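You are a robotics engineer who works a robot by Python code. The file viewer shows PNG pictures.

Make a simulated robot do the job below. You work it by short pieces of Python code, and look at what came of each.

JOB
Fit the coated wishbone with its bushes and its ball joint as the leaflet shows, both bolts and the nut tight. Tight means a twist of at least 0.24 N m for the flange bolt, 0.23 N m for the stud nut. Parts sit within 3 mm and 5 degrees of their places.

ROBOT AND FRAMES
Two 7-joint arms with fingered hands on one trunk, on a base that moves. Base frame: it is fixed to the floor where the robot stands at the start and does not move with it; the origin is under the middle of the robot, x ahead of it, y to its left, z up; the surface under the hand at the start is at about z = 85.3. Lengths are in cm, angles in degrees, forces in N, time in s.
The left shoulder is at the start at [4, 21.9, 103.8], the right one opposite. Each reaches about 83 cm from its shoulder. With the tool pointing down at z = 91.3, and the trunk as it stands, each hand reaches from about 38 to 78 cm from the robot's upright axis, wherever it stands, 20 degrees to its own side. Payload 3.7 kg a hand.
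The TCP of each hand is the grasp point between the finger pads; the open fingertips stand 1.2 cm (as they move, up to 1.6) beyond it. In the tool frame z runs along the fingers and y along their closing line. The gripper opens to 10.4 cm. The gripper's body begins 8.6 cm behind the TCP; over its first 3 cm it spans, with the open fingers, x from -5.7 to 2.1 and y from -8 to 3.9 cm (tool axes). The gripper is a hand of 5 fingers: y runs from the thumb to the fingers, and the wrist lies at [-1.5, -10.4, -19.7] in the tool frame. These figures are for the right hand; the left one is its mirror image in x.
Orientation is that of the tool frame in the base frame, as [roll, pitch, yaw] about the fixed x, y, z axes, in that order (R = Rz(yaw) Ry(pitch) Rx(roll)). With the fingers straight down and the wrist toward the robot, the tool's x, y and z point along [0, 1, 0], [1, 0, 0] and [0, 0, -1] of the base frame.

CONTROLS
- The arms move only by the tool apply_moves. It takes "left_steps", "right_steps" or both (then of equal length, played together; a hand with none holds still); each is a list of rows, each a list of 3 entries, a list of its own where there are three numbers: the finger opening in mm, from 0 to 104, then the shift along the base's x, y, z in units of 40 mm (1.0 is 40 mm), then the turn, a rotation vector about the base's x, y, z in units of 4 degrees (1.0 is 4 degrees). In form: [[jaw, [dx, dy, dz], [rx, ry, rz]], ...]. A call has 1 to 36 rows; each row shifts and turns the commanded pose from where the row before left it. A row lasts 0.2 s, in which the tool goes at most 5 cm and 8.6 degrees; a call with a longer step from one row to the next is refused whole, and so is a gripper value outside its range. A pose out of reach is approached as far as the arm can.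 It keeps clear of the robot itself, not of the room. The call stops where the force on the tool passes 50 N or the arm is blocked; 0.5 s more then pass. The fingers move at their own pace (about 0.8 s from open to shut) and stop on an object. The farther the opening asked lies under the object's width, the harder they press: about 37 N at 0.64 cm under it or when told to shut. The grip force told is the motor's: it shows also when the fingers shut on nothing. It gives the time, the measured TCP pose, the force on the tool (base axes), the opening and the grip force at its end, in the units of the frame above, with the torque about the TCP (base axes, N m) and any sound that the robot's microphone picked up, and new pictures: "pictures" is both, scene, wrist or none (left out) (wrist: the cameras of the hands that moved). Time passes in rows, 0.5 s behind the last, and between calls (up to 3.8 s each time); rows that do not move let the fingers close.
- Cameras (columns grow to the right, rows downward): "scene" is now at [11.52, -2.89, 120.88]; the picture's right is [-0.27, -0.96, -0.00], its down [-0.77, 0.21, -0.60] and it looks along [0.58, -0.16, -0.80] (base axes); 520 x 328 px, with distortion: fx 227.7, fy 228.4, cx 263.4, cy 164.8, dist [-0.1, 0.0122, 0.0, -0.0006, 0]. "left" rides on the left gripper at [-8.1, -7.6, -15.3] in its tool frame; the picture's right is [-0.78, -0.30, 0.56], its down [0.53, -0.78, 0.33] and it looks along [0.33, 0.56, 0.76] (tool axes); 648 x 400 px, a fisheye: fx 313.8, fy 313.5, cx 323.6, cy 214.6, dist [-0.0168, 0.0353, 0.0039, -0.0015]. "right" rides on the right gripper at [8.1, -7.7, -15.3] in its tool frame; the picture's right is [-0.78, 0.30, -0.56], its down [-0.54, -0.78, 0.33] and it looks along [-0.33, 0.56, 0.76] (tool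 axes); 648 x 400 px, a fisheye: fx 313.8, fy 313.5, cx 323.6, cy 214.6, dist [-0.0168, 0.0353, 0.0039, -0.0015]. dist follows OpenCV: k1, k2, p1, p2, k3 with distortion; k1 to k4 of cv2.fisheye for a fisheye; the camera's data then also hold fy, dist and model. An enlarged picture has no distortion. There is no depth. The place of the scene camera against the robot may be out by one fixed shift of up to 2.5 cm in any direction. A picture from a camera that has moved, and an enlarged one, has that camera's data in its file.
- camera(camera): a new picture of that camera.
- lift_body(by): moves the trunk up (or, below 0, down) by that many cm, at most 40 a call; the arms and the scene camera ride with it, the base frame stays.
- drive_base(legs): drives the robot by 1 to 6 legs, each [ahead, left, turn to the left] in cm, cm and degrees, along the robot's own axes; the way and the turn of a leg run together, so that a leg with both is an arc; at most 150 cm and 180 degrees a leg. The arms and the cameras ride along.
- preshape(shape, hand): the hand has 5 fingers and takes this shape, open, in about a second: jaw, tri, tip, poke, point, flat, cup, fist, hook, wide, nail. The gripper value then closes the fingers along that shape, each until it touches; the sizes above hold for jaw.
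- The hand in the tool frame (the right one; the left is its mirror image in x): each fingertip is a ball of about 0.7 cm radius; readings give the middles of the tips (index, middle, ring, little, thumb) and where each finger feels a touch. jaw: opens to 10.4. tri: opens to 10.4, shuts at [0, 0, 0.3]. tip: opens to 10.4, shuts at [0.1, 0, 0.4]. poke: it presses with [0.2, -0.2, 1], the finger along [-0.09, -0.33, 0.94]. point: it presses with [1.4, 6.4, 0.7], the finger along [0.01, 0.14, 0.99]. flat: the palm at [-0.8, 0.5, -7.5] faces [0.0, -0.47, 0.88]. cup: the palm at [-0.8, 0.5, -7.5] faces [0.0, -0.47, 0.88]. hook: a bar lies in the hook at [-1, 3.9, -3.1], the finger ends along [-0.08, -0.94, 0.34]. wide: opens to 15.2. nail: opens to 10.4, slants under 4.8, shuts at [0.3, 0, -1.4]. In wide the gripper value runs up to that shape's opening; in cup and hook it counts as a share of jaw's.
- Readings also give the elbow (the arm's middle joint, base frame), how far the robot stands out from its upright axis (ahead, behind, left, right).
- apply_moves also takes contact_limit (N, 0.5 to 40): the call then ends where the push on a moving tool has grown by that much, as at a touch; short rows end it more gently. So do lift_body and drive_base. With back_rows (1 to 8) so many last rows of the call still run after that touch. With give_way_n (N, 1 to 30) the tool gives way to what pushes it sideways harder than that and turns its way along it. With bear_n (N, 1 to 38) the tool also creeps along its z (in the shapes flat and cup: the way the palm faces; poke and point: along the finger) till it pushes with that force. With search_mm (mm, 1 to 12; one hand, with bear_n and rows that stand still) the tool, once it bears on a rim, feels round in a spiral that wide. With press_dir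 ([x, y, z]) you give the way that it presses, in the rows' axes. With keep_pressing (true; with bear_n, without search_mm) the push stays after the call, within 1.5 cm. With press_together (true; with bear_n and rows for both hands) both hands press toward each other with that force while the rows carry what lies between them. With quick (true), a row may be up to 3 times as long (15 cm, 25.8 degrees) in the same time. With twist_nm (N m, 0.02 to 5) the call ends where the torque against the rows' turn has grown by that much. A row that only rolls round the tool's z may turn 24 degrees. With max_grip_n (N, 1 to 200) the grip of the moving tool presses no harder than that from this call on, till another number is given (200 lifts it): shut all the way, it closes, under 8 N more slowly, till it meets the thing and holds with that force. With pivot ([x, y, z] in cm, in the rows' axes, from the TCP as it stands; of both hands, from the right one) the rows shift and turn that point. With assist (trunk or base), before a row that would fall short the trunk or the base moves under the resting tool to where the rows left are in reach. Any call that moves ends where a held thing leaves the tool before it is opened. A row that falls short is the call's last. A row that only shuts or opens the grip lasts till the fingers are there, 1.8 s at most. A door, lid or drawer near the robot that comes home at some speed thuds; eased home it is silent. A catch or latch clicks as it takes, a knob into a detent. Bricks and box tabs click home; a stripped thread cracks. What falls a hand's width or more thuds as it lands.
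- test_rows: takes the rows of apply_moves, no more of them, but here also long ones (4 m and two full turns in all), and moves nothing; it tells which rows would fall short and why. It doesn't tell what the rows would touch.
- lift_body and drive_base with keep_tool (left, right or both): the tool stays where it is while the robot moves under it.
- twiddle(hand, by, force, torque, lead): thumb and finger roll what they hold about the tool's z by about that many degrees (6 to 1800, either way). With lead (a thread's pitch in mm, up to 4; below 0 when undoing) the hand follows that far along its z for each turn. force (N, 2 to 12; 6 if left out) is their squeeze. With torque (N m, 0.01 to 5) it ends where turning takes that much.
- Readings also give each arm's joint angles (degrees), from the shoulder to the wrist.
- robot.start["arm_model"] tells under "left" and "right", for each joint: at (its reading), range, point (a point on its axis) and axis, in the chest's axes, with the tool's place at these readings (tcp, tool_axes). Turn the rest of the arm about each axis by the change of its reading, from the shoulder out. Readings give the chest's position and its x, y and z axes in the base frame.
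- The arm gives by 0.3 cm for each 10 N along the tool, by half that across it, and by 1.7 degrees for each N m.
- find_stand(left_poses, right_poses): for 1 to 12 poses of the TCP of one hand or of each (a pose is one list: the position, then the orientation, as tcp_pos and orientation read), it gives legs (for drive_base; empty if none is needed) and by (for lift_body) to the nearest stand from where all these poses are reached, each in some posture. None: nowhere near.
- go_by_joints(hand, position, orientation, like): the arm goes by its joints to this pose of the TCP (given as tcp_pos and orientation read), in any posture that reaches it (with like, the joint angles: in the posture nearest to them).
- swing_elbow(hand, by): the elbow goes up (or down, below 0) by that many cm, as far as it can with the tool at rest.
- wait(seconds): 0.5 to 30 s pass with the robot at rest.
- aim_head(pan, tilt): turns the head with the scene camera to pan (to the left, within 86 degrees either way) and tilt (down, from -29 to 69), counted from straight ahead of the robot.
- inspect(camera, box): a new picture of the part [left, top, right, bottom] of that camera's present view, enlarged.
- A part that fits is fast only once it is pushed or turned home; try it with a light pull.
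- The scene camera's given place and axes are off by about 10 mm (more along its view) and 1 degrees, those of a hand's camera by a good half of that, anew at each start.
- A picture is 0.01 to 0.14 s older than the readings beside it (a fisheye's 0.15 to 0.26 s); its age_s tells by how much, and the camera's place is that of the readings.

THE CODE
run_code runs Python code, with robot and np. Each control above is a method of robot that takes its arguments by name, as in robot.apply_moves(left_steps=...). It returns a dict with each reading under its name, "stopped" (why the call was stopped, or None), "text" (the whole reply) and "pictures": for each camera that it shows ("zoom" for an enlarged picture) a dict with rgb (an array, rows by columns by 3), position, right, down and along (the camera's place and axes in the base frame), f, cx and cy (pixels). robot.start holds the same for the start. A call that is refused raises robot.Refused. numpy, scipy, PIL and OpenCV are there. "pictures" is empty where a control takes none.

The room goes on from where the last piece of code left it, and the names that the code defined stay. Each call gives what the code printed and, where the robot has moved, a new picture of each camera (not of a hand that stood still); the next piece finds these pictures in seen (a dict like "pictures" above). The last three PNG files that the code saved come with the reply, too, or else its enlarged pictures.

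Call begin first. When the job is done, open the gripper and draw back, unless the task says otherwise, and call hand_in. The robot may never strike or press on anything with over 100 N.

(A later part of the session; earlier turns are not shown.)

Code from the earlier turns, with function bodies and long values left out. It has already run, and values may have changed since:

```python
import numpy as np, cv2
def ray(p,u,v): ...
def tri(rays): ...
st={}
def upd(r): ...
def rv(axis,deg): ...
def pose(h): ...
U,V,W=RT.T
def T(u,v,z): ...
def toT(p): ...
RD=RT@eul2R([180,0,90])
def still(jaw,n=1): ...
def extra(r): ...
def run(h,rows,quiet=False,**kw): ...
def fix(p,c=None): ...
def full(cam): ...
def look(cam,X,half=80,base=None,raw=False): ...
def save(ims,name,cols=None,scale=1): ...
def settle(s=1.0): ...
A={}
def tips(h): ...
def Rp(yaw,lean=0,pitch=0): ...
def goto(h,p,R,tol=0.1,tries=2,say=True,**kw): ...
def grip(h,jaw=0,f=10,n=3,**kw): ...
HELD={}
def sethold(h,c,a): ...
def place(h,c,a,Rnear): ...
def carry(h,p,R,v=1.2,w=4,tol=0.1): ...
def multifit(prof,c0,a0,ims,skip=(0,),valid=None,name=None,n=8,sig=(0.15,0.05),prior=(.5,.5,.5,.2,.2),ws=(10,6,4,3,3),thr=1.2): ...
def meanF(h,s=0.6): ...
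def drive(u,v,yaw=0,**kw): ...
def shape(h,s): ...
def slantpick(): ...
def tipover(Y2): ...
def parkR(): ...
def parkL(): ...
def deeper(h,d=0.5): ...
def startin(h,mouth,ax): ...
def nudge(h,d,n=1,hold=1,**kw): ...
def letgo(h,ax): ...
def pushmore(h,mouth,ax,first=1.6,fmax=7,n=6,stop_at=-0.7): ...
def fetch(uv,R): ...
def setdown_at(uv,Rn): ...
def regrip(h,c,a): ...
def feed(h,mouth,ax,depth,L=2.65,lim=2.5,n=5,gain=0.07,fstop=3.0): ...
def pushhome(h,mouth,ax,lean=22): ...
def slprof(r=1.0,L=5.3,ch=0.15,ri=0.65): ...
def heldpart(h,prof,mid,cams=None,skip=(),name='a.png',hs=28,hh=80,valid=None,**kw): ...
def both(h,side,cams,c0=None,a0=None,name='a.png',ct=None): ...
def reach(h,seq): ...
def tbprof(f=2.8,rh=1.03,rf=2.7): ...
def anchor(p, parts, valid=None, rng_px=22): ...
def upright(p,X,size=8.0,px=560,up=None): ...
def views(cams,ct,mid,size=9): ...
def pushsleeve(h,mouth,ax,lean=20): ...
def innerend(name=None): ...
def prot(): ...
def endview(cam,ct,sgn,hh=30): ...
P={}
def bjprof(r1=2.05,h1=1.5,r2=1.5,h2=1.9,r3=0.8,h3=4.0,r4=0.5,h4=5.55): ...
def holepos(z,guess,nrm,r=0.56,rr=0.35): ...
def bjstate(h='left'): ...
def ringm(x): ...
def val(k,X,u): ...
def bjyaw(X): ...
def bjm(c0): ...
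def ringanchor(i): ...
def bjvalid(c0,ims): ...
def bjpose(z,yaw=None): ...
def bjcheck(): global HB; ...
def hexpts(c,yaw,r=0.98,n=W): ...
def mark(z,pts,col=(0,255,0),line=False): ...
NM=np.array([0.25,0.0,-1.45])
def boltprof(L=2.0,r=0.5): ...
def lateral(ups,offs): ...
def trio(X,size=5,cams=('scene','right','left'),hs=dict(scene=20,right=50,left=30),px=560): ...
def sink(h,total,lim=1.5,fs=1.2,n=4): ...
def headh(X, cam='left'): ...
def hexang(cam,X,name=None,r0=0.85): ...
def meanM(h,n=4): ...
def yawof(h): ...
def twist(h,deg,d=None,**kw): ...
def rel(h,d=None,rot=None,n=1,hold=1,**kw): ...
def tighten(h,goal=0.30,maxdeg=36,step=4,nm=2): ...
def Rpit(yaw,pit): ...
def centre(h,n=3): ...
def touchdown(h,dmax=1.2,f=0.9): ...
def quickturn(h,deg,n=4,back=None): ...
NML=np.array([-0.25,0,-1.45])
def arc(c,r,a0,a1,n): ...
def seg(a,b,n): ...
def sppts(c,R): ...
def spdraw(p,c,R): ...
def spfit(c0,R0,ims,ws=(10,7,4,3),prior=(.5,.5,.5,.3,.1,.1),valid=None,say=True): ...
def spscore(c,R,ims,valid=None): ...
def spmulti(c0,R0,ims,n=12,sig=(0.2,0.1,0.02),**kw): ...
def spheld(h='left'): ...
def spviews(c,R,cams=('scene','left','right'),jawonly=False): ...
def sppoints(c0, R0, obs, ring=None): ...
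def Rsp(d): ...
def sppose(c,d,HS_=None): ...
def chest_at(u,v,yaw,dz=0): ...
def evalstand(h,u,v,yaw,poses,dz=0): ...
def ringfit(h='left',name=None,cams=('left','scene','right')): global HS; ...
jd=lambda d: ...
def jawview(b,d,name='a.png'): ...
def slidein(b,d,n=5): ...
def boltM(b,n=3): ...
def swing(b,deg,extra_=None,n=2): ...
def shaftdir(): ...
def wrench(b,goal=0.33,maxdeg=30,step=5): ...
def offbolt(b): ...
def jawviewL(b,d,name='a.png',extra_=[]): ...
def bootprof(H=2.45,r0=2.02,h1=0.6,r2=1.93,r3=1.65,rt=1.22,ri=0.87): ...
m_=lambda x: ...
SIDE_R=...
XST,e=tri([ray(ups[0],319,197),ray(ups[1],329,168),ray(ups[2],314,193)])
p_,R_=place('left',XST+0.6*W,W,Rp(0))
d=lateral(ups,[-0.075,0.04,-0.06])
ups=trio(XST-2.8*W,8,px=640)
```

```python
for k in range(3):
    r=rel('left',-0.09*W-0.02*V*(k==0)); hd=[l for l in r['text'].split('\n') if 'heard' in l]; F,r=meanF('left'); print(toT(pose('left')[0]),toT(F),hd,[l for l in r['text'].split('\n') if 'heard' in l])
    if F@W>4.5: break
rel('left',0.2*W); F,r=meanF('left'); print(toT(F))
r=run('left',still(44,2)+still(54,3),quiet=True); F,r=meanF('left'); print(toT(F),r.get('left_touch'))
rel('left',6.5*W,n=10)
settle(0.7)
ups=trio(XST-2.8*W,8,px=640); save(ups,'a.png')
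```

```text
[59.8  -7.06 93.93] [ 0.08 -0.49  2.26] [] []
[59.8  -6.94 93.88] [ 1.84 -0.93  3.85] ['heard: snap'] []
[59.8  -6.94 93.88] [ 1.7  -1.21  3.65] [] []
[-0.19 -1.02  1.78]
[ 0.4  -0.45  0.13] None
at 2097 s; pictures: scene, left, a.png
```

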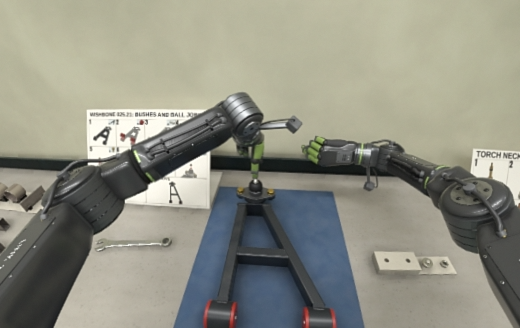

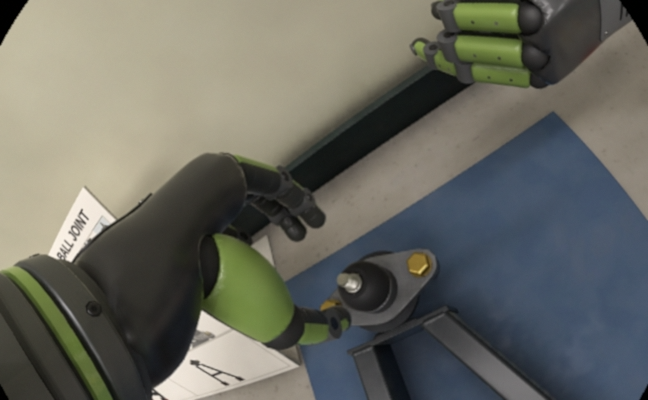

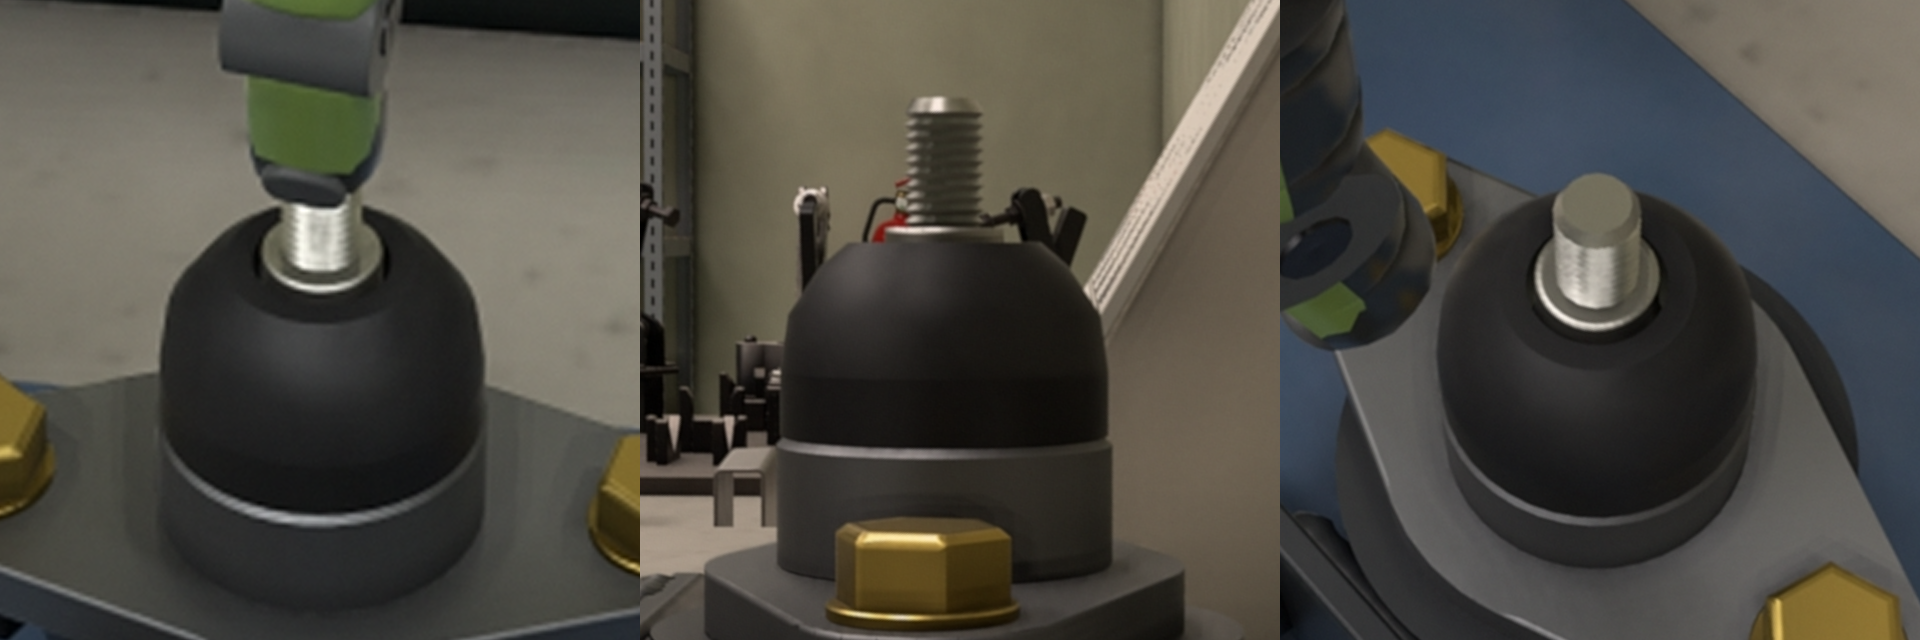

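```python
A['boot_done']=ups
for nm in ('pv','camT','pside'):
    print(nm,toT(globals()[nm]))
for nm in ('Rv','Rside','Rq','Rb2'):
    R=globals()[nm]; print(nm,toT(R[:,0]),toT(R[:,1]),toT(R[:,2]))
print({k:toT(v) for k,v in P.items() if np.size(v)==3}, NM, NML)
goto('left',T(50,2,106),RD,tries=0); goto('left',T(36,10,106),RD,tries=0)
seq=[SIDE_R[2],SIDE_R[1],SIDE_R[0],(T(46,-50,100),RD)]
ok=reach('right',seq); print(ok)
if ok:
    for p_,R_ in seq: goto('right',p_,R_,tries=0)
```

```text
pv [ 73.79 -15.32 103.36]
camT [ -5.52  -9.64 -15.3 ]
pside [ 69.92 -21.7  100.24]
Rv [-0.35 -0.35 -0.87] [-0.71  0.71  0.  ] [ 0.61  0.61 -0.5 ]
Rside [-0.07 -0.05 -1.  ] [-0.56  0.83  0.  ] [ 0.83  0.56 -0.09]
Rq [-0.5   0.87  0.  ] [0.87 0.5  0.  ] [ 0.  0. -1.]
Rb2 [-0.48  0.87  0.  ] [0.87 0.48 0.  ] [ 0.  0. -1.]
{'top': array([29.5 , 39.43, 93.55]), 'h1': array([26.64, 35.93, 87.94]), 'h2': array([32.24, 42.87, 88.1 ]), 'b1': array([ 40.72, -40.34,  88.35]), 'b2': array([ 40.65, -45.88,  88.38]), 'wa': array([ 40.56, -51.43,  86.69]), 'peg': array([ 40.6 , -51.45,  86.84]), 'nut': array([ 40.49, -56.4 ,  86.18]), 'blk': array([ 38.16, -48.37,  87.3 ]), 'plate': array([ 38.05, -58.92,  85.23]), 'tf': array([42.43, 36.3 , 85.81]), 'tn': array([40.69, 35.58, 85.9 ]), 'cf': array([43.04, 34.58, 85.79]), 'cn': array([41.47, 33.96, 85.78]), 'rc': array([44.37, 16.37, 86.21]), 'g': array([43.62, 22.45, 86.14]), 'n7': array([42.61, 31.  , 85.42])} [ 0.25  0.   -1.45] [-0.25  0.   -1.45]
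left at [ 49.83   2.15 106.1 ] err 0.25 cm 0.0 deg [ 84.  40. -65. 107.  58. -93.  59.] F [-0.42 -0.34  0.8 ] 
left at [ 35.98   9.96 105.98] err 0.05 cm 0.0 deg [ 79.  66. -57. 137.  69. -95.  64.] F [ 0.9  -0.56 -0.2 ] 
every row is in reach
right fingertips at the last pose, as now bent (base frame): [[31.3, -61.8, 99.6], [28.8, -61.9, 104.7], [28.0, -63.4, 105.5], [27.5, -64.4, 106.2], [27.4, -60.6, 99.7]]
True
right at [ 66.   -29.82 103.86] err 0.23 cm 0.2 deg [ 85.  46. -93.  88.  45. -13. -35.] F [0.61 0.4  0.9 ] 
right at [ 62.   -38.06 103.94] err 0.08 cm 0.1 deg [ 91.  45. -84.  85.  66. -56.  -9.] F [ 0.23  0.28 -0.9 ] 
right at [ 59.95 -40.16 102.08] err 0.18 cm 0.3 deg [ 86.  49. -78.  79.  74. -62.  36.] F [ 0.1   0.03 -0.1 ] 
right at [ 45.94 -49.89 100.11] err 0.17 cm 0.2 deg [ 81.  77. -76. 110.  69. -65.  36.] F [-0.07 -0.12  0.4 ]
at 2110 s; pictures: scene, right, left
```

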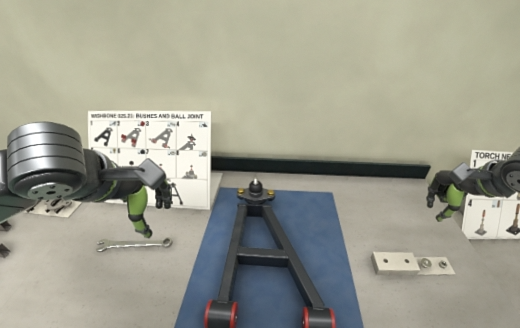

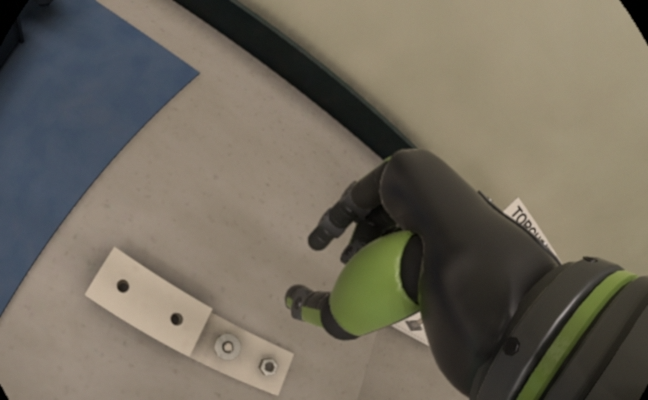

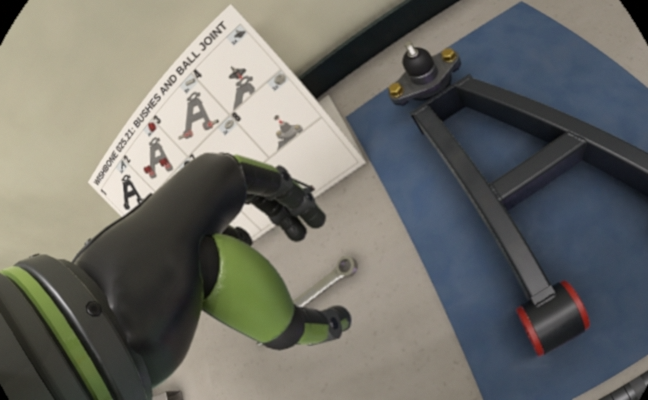

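```python
drive(-10,-16)
upd(robot.aim_head(pan=-30,tilt=38))
shape('right','tri'); run('right',still(42,4),quiet=True); print(st['right_fingertips'])
Xw=P['wa'].copy()
goto('right',Xw+5*W,RD)
settle(0.7)
ups=trio(Xw,6,cams=('scene','right'),px=800)
for u_ in ups: mark(u_,[Xw])
save(ups,'a.png')
```

```text
base (array([-10.02, -16.01]), 0.1999999999999993) None
[[0.88, 2.75, 0.43], [-0.87, 2.68, 0.39], [-2.57, -0.67, -5.55], [-3.59, -0.74, -6.12], [-0.05, -2.93, 0.28]]
right at [ 40.51 -51.41  91.7 ] err 0.05 cm 0.5 deg [ 71.  73. -80. 108.  58. -55.  43.] F [ 0.51 -0.99  0.3 ]
at 2119 s; pictures: scene, right, left, a.png
```

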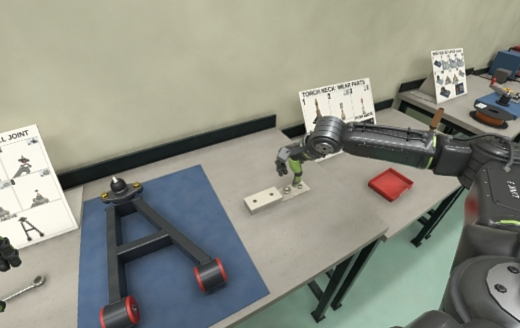

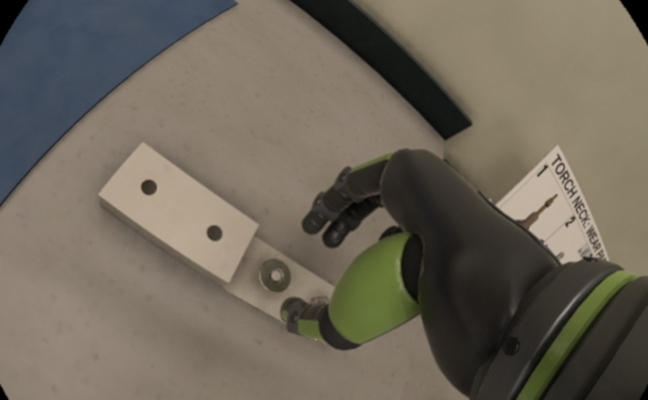

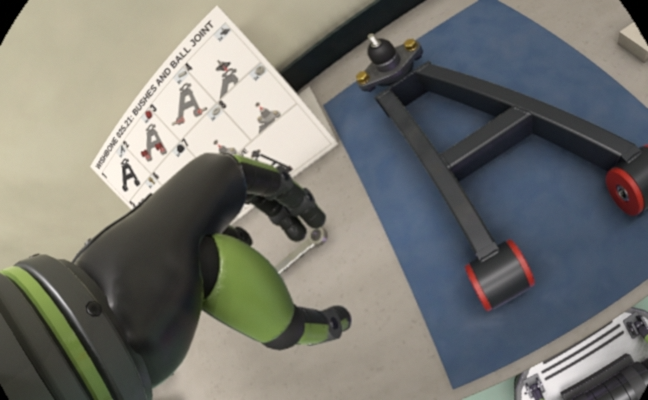

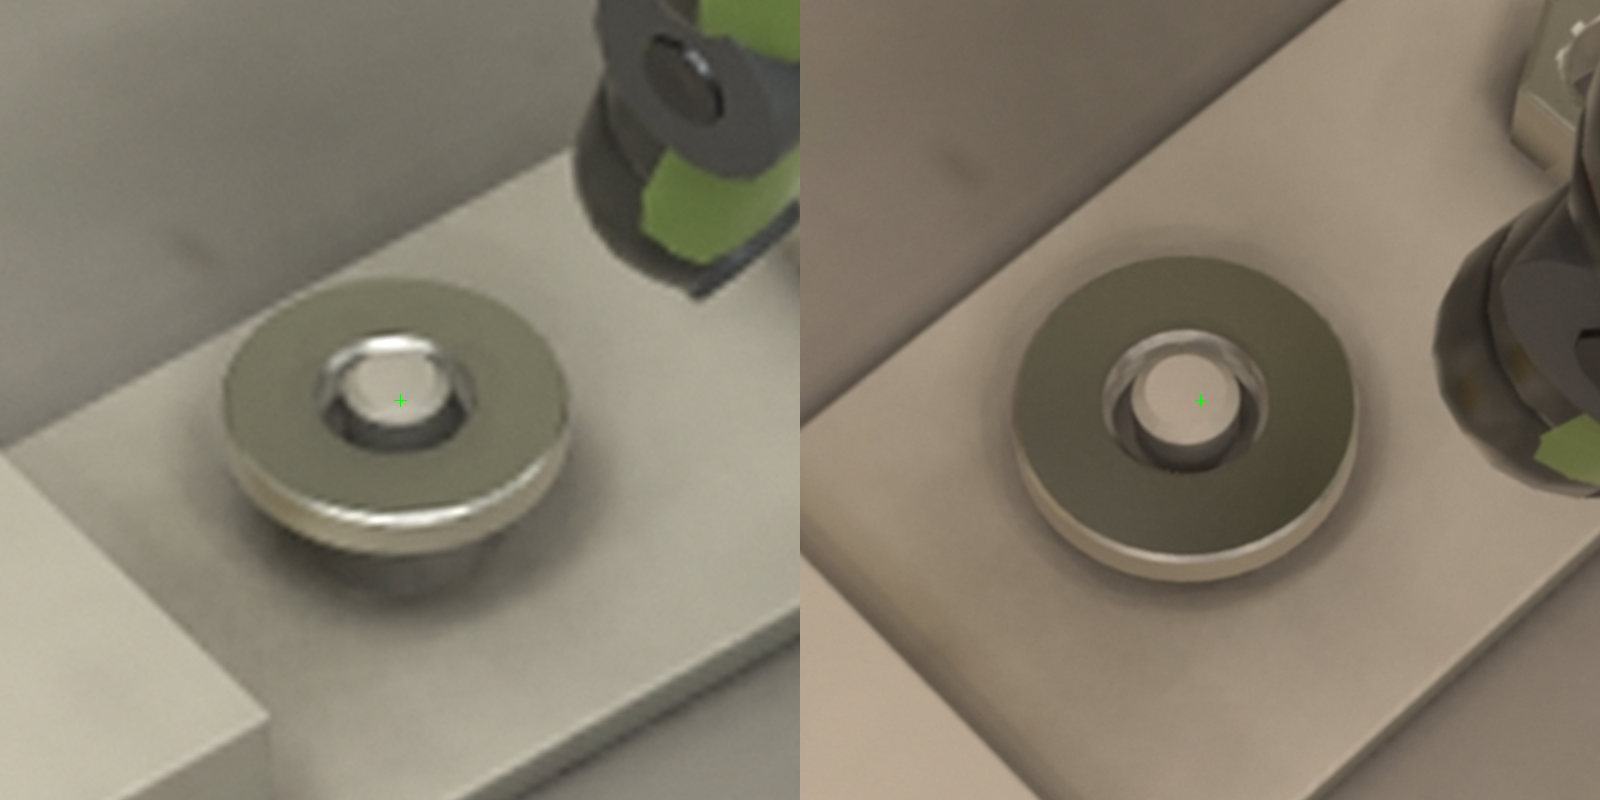

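```python
Xw,e=tri([ray(ups[0],397,397),ray(ups[1],386,403)]); print(toT(Xw),e)
Xw=T(*toT(Xw)[:2],86.69)
run('right',still(38,4),quiet=True); print(st['right_fingertips'])
pg=Xw+0.19*W+0.1*U
goto('right',pg+1.5*W,RD,v=1); goto('right',pg,RD,v=0.5,tol=0.07)
settle(0.7)
ups=trio(Xw-0.2*W,8,cams=('scene','right'),px=800)
for u_ in ups: mark(u_,[Xw]); mark(u_,tips('right')[[0,1,4]],(255,0,0))
save(ups,'a.png'); print([toT(t) for t in tips('right')[[0,1,4]]])
```

```text
[ 40.57 -51.35  86.76] [0.044259576833743805, 0.044259576833732696]
[[0.92, 2.63, 0.39], [-0.85, 2.57, 0.36], [-2.57, -0.67, -5.55], [-3.73, -0.83, -6.18], [-0.01, -2.64, 0.29]]
right at [ 40.63 -51.15  88.4 ] err 0.21 cm 0.4 deg [ 67.  72. -81. 106.  54. -51.  46.] F [ 0.28 -0.23  1.  ] 
right at [ 40.66 -51.39  86.94] err 0.07 cm 0.3 deg [ 65.  71. -81. 105.  51. -49.  47.] F [ 0.65 -0.43 -0.1 ] 
[array([ 43.32, -50.48,  86.58]), array([ 43.25, -52.25,  86.62]), array([ 38.04, -51.4 ,  86.66])]
at 2126 s; pictures: scene, right, a.png
```

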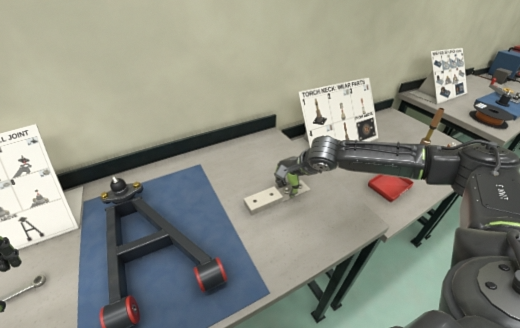

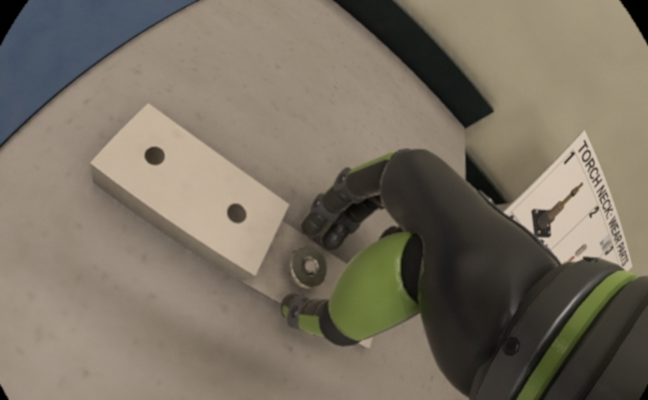

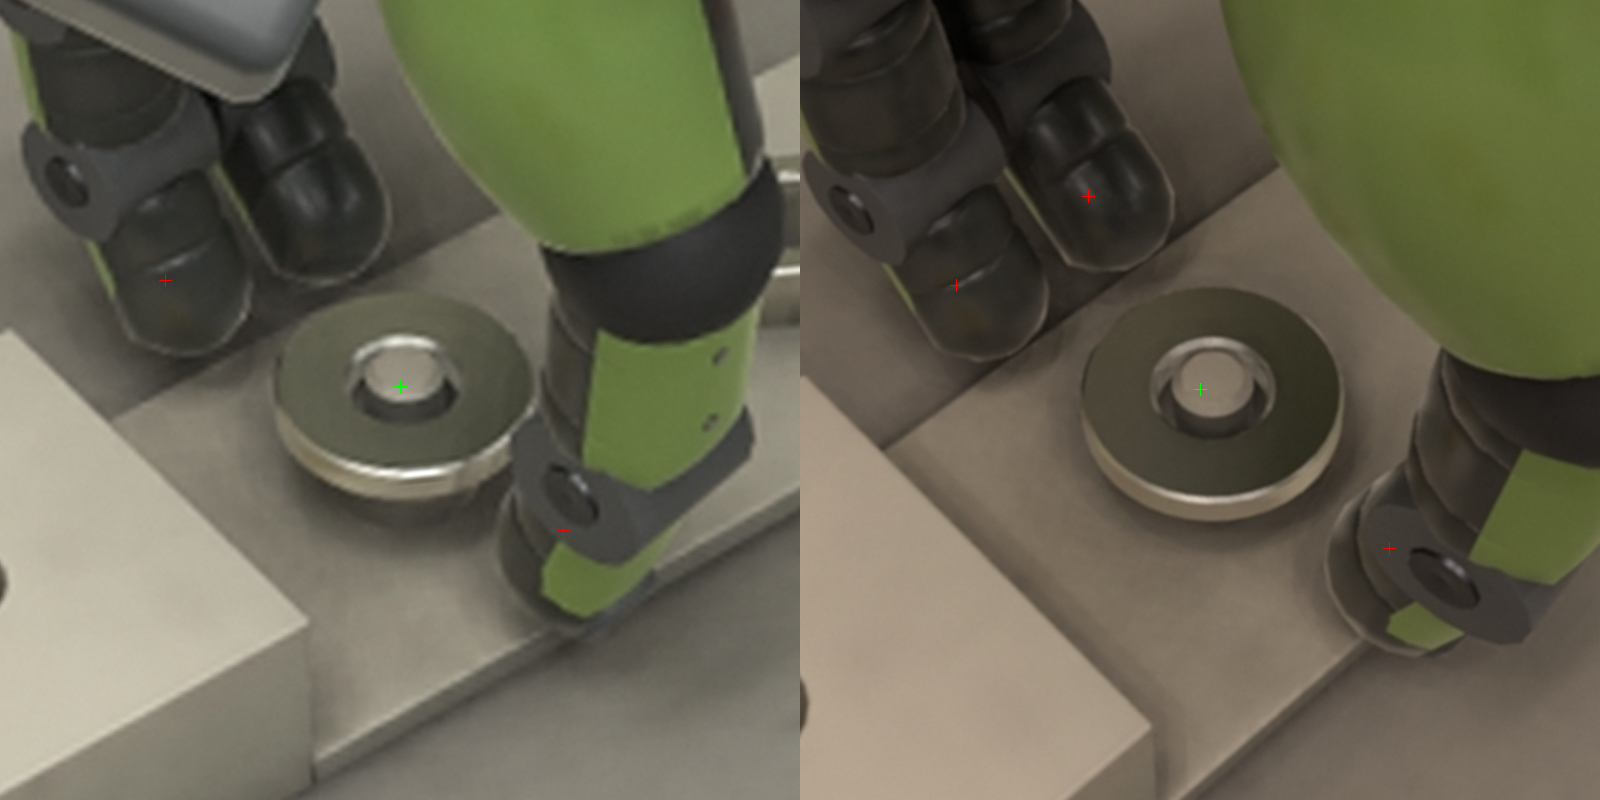

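```python
rel('right',-0.13*W)
grip('right',0,5,4)
centre('right',2)
print(st['right_fingertips'],st.get('right_touch'))
settle(0.6)
u1=trio(Xw-0.2*W,6,cams=('scene','right'),px=600)
sethold('right',Xw-0.4*W,W); print(HELD['right'])
r=rel('right',0.9*W,n=6); F,r=meanF('right'); print(toT(F),st['right_opening'],r.get('right_touch'))
u2=trio(Xw+0.7*W,6,cams=('scene','right'),px=600)
save(u1+u2,'a.png',cols=2)
```

```text
right t 2128.8 T [ 40.59 -51.37  86.67] F [-3.18  0.49 -0.2 ] M [-0.01  0.01  0.02] open 1.62 grip 4.5 z [ 0. -0. -1.] y [ 1. -0.  0.] stop None
   > left_mean force: [0.02, 0.23, 0.19]
   > right_mean force: [-0.54, 0.05, -0.02]
   > right_touch: [-, -, -, -, [-0.08, -0.87, -0.06]]
   > right joints allow a turn about the tool's z of: [150.0, -180.0]
   tips [0.95, 1.3, 0.3] [0.03, -1.41, 0.32]
   centre: F [-3.26 -0.05  0.07] pinch middle y -0.05 [0.81 1.31 0.32] [-0.01 -1.41  0.35]
   centre: F [-2.25 -0.09 -0.34] pinch middle y -0.03 [0.82 1.35 0.36] [-0.01 -1.41  0.35]
[[0.83, 1.33, 0.42], [-0.89, 1.08, 0.41], [-2.44, -0.53, -6.36], [-3.72, -0.68, -6.88], [0.12, -1.07, 0.14]] [[0.5, 0.79, 0.41], [-0.52, 0.69, 0.34], None, None, [-0.06, -0.51, 0.39]]
(array([0.03, 0.21, 0.61]), array([-0.  ,  0.01, -1.  ]))
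[-0.97  0.14  0.69] 0.03 [[0.43, 0.41, 0.77], None, None, None, [-0.04, 0.01, 0.64]]
at 2135 s; pictures: scene, right, a.png
```

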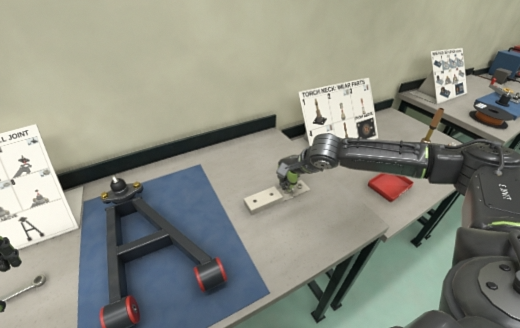

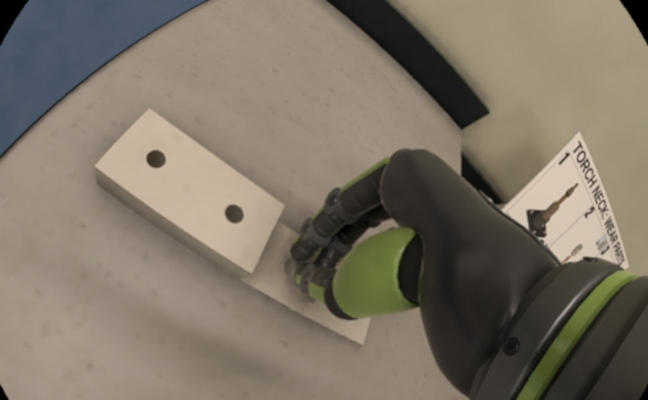

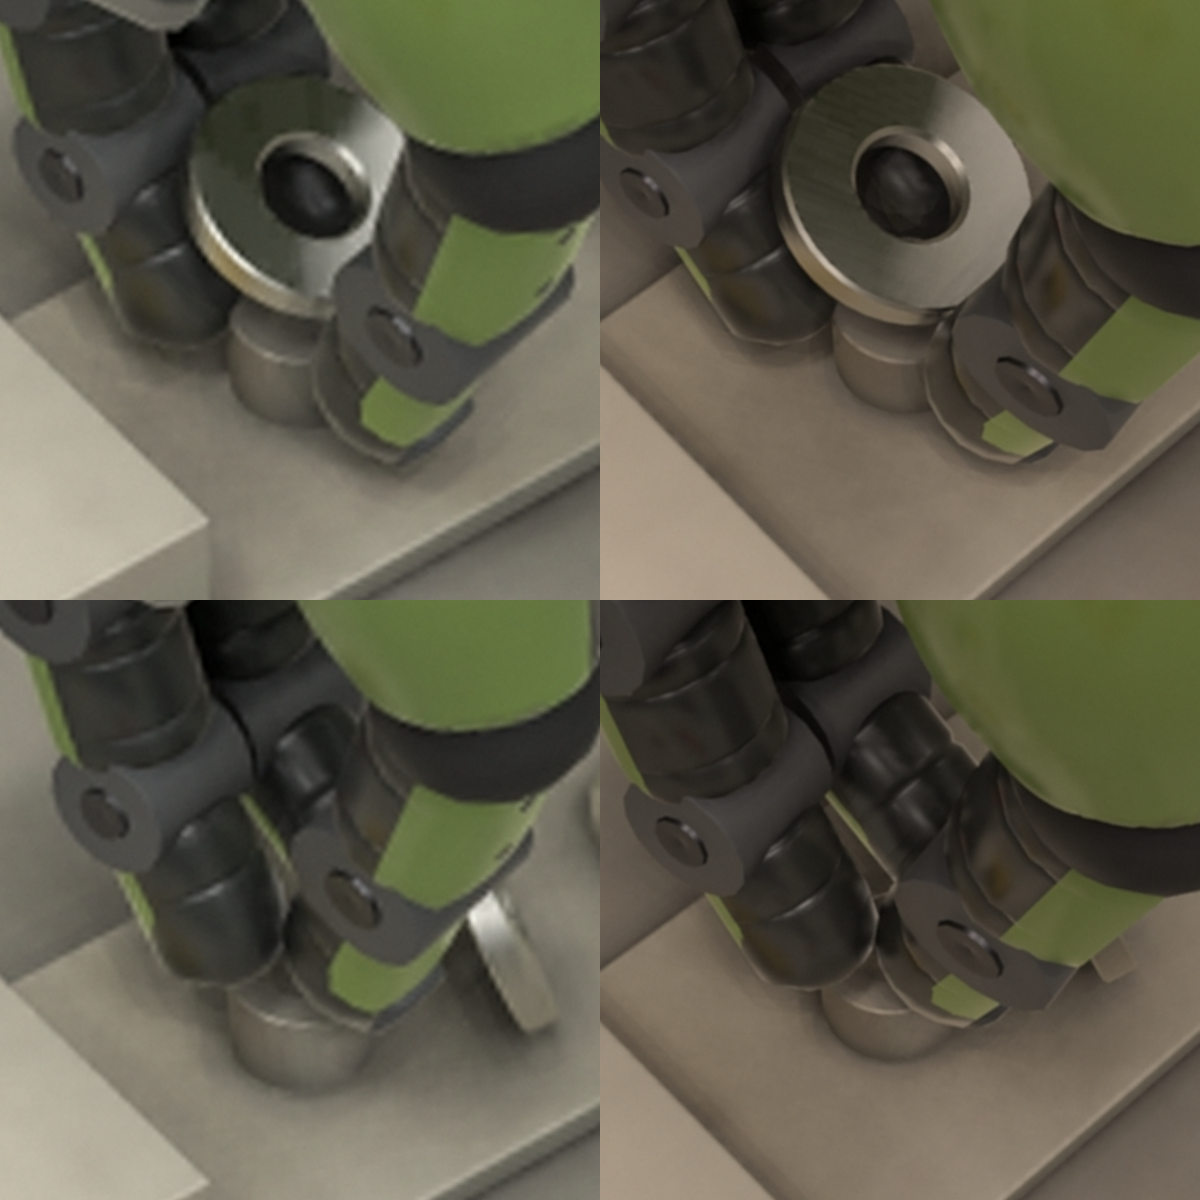

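```python
settle(1.0)
ups=trio(T(40.3,-53.3,86.2),10,px=640); save(ups,'a.png')
print(st['right_fingertips'],st.get('right_touch'),toT(pose('right')[0]))
```

```text
[[0.9, 0.6, 0.3], [-0.76, 0.67, 0.25], [-2.52, -0.58, -6.01], [-3.57, -0.78, -6.55], [0.06, -0.51, 0.29]] [[0.45, 0.45, 0.66], None, None, None, [0.03, -0.16, 0.58]] [ 40.48 -51.3   87.67]
at 2136 s; pictures: scene, a.png
```

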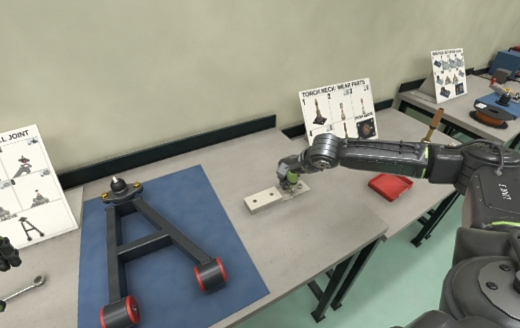

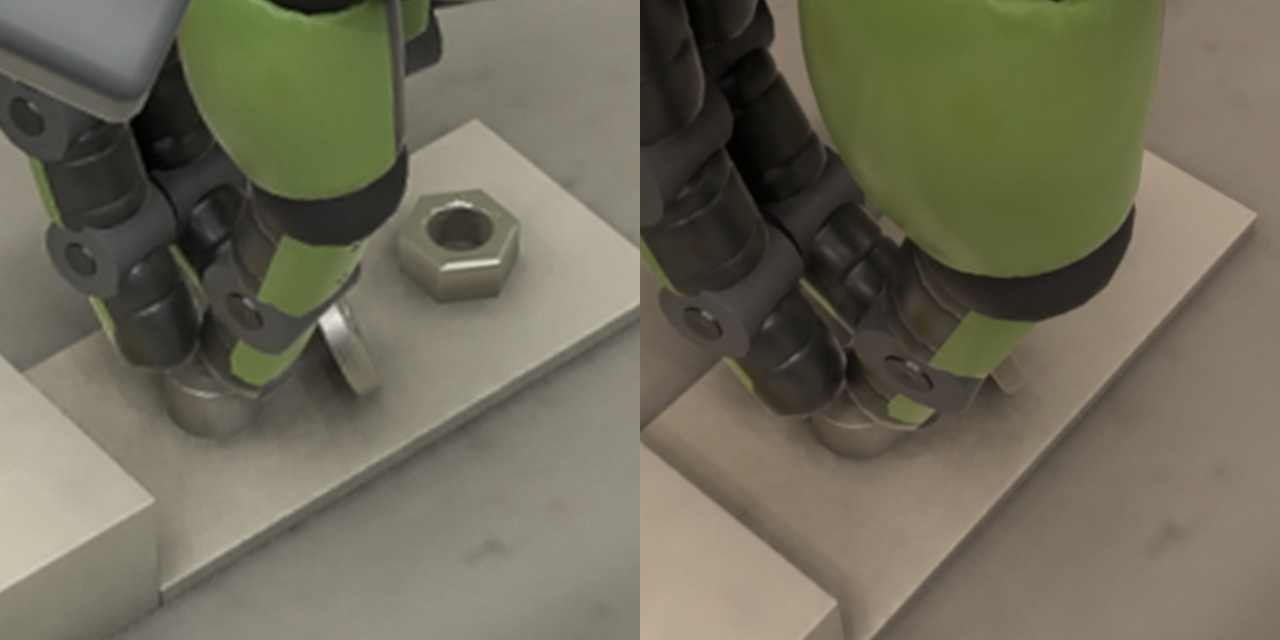

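```python
r=rel('right',1.6*W,n=12); extra(r)
settle(0.8)
u1=trio(T(40.3,-53.3,86.2),10,cams=('scene','right'),px=640)
r=rel('right',3.0*W,n=6); run('right',still(60,4),quiet=True); rel('right',-3*V,n=3)
settle(0.8)
u2=trio(T(40.3,-53.3,86.2),10,cams=('scene','right'),px=640); save(u1+u2,'a.png',cols=2)
```

```text
> right joints allow a turn about the tool's z of: [150.0, -180.0]
   > stopped in row 5 (right hand): the held thing left the tool; the commanded pose is now the measured one
at 2143 s; pictures: scene, right, a.png
```

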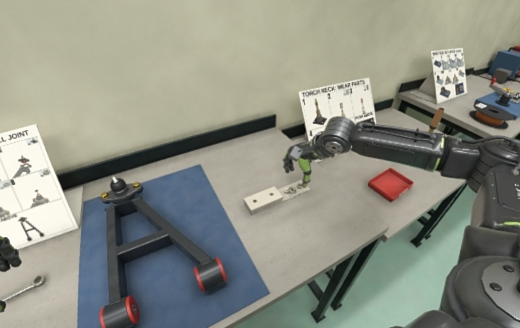

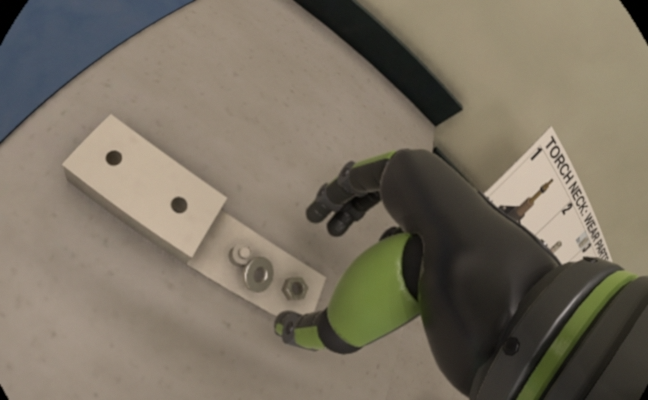

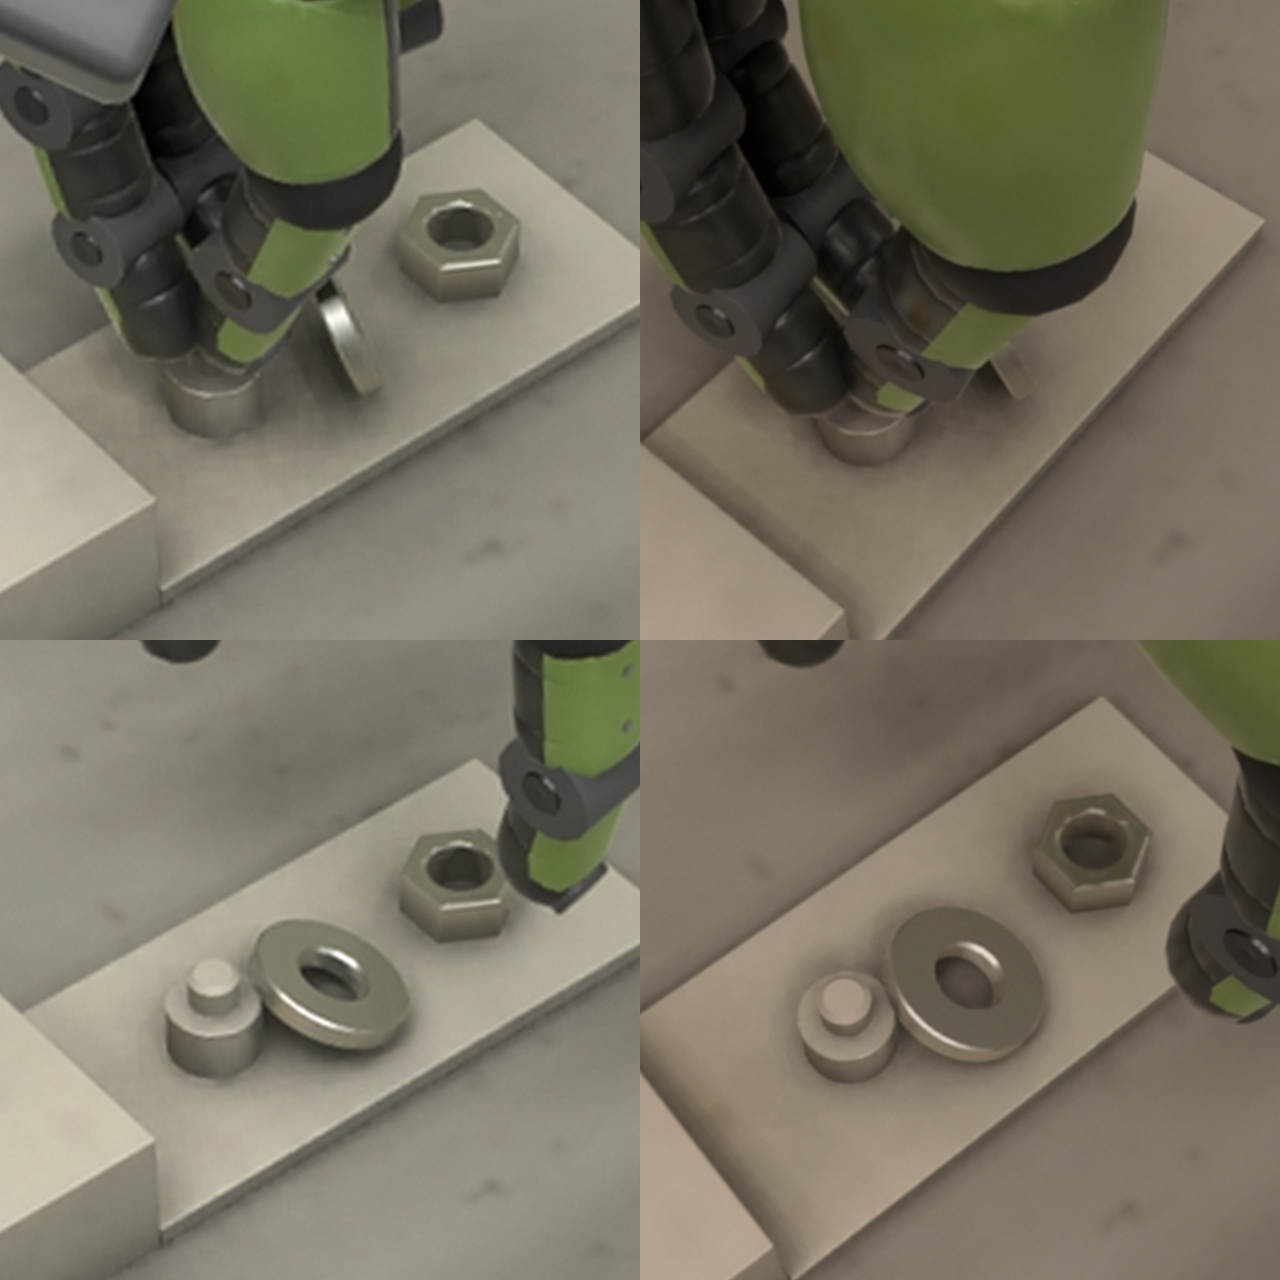

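```python
WAP=[(0.56,0),(1.29,0),(1.29,0.4),(0.56,0.4)]
c0,e=tri([ray(u2[0],334,335),ray(u2[1],330,335)]); print(toT(c0),e)
a0=T(-0.25,-0.3,0.92); a0/=np.linalg.norm(a0)
ims=[look('scene',c0,20),look('right',c0,36)]
cW,aW=multifit([(0.6,0),(1.29,0),(1.29,0.4),(0.6,0.4)],c0-0.4*a0,a0,ims,skip=(0,),name='a.png',n=10,sig=(0.08,0.08),ws=(12,8,5,3,3))
print(toT(cW),toT(aW),np.degrees(np.arccos(aW@W)),'centre',toT(cW+0.2*aW))
Xp,e=tri([ray(u2[0],214,335),ray(u2[1],206,358)]); print('peg top',toT(Xp),e)
Xp,e=tri([ray(u2[0],214,371),ray(u2[1],207,378)]); print('shoulder',toT(Xp),e)
def campose(h,cam_at,target,px):
    # hand pose which puts the camera at cam_at with target at pixel px; roll left free
    b=fix(full(h)); p,R=pose(h); o,d=ray(b,*px); return R.T@(o-p),R.T@d
oL,dL=campose('left',None,None,(324,80)); print(oL,dL)
RsL=Rp(-124,85); print(toT(RsL@dL),toT(RsL@oL))
```

```text
[ 40.03 -53.32  86.06] [0.030926081479096243, 0.030926081479104438]
   scores [np.float32(12.81), np.float32(12.8), np.float32(12.79), np.float32(12.79), np.float32(12.79), np.float32(12.78), np.float32(12.78), np.float32(9.83), np.float32(9.63), np.float32(9.34)] best [-0.06  0.11  0.12 -0.1  -0.09]
[ 40.05 -53.12  85.82] [-0.14 -0.37  0.92] 23.54406567185889 centre [ 40.02 -53.19  86.  ]
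peg top [ 40.64 -51.41  86.84] [0.03648650407082845, 0.03648650407081119]
shoulder [ 40.69 -51.41  86.01] [0.0514649123407015, 0.0514649123406928]
[ -8.55  -8.27 -15.61] [0.08 0.82 0.56]
[ 0.01 -1.    0.03] [-8.88 15.97 -7.16]
at 2143 s; pictures: a.png
```

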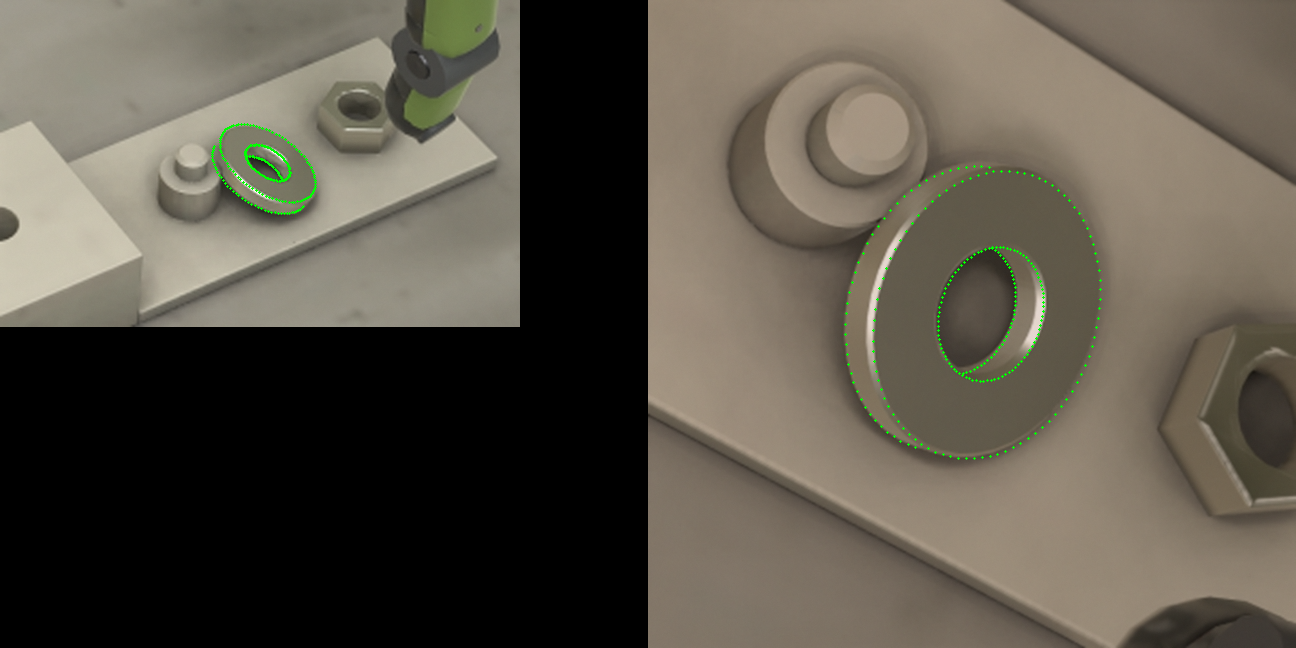

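```python
cWa,aWa=cW.copy(),aW.copy()
shape('right','nail'); run('right',still(26,4),quiet=True)
goto('right',T(40,-54,94),Rp(0))
run('left',still(10,4),quiet=True)
RvL=rv(U,12)@RsL; pvL=T(41,-24,96)-RvL@oL; print(toT(pvL))
VIEW_L=[(T(38,-12,110),Rp(-45,30)),(T(46,-30,106),Rp(-85,70)),(pvL,RvL)]
ok=reach('left',VIEW_L); print(ok)
if ok:
    for p_,R_ in VIEW_L: goto('left',p_,R_,tries=0)
    settle(0.8)
    X=pose('right')[0]+1.0*W
    u1=trio(X,8,cams=('left',),px=800); mark(u1[0],tips('right')[[0,4]],(255,0,0)); print(st['right_fingertips'])
    shape('right','tip'); run('right',still(26,4),quiet=True); settle(0.8)
    u2=trio(X,8,cams=('left',),px=800); mark(u2[0],tips('right')[[0,4]],(255,0,0)); print(st['right_fingertips'])
    save(u1+u2,'a.png')
```

```text
right at [ 40.02 -53.88  94.03] err 0.12 cm 0.2 deg [ 71.  77. -75. 107.  63. -56.  38.] F [-0.64 -0.3  -0.1 ] 
[ 49.88 -41.11  99.68]
every row is in reach
left fingertips at the last pose, as now bent (base frame): [[35.0, -54.8, 98.5], [34.9, -55.2, 100.1], [32.6, -50.0, 103.3], [32.4, -49.8, 104.5], [36.8, -53.3, 99.8]]
True
left at [ 38.05 -12.23 110.01] err 0.24 cm 0.3 deg [ 92.  24. -71. 116.  54. -96.  28.] F [-0.2  -0.37  0.3 ] 
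left at [ 45.92 -29.8  105.88] err 0.25 cm 0.4 deg [ 88.   8. -94. 100.  14. -58.   7.] F [ 0.71  0.74 -0.1 ] 
left at [ 49.91 -41.23  99.66] err 0.13 cm 0.5 deg [  86.   -4. -106.   61.    9.    6.   -7.] F [ 0.44 -0.07 -0.4 ] 
[[0.18, 2.06, -1.29], [-0.84, -0.4, -4.72], [-2.48, -0.73, -5.5], [-3.65, -0.8, -6.22], [0.17, -2.09, -1.43]]
[[0.12, 1.98, 0.43], [-0.84, -0.4, -4.72], [-2.37, -0.77, -5.56], [-3.65, -0.8, -6.22], [0.06, -2.12, 0.3]]
at 2163 s; pictures: scene, right, left, a.png
```

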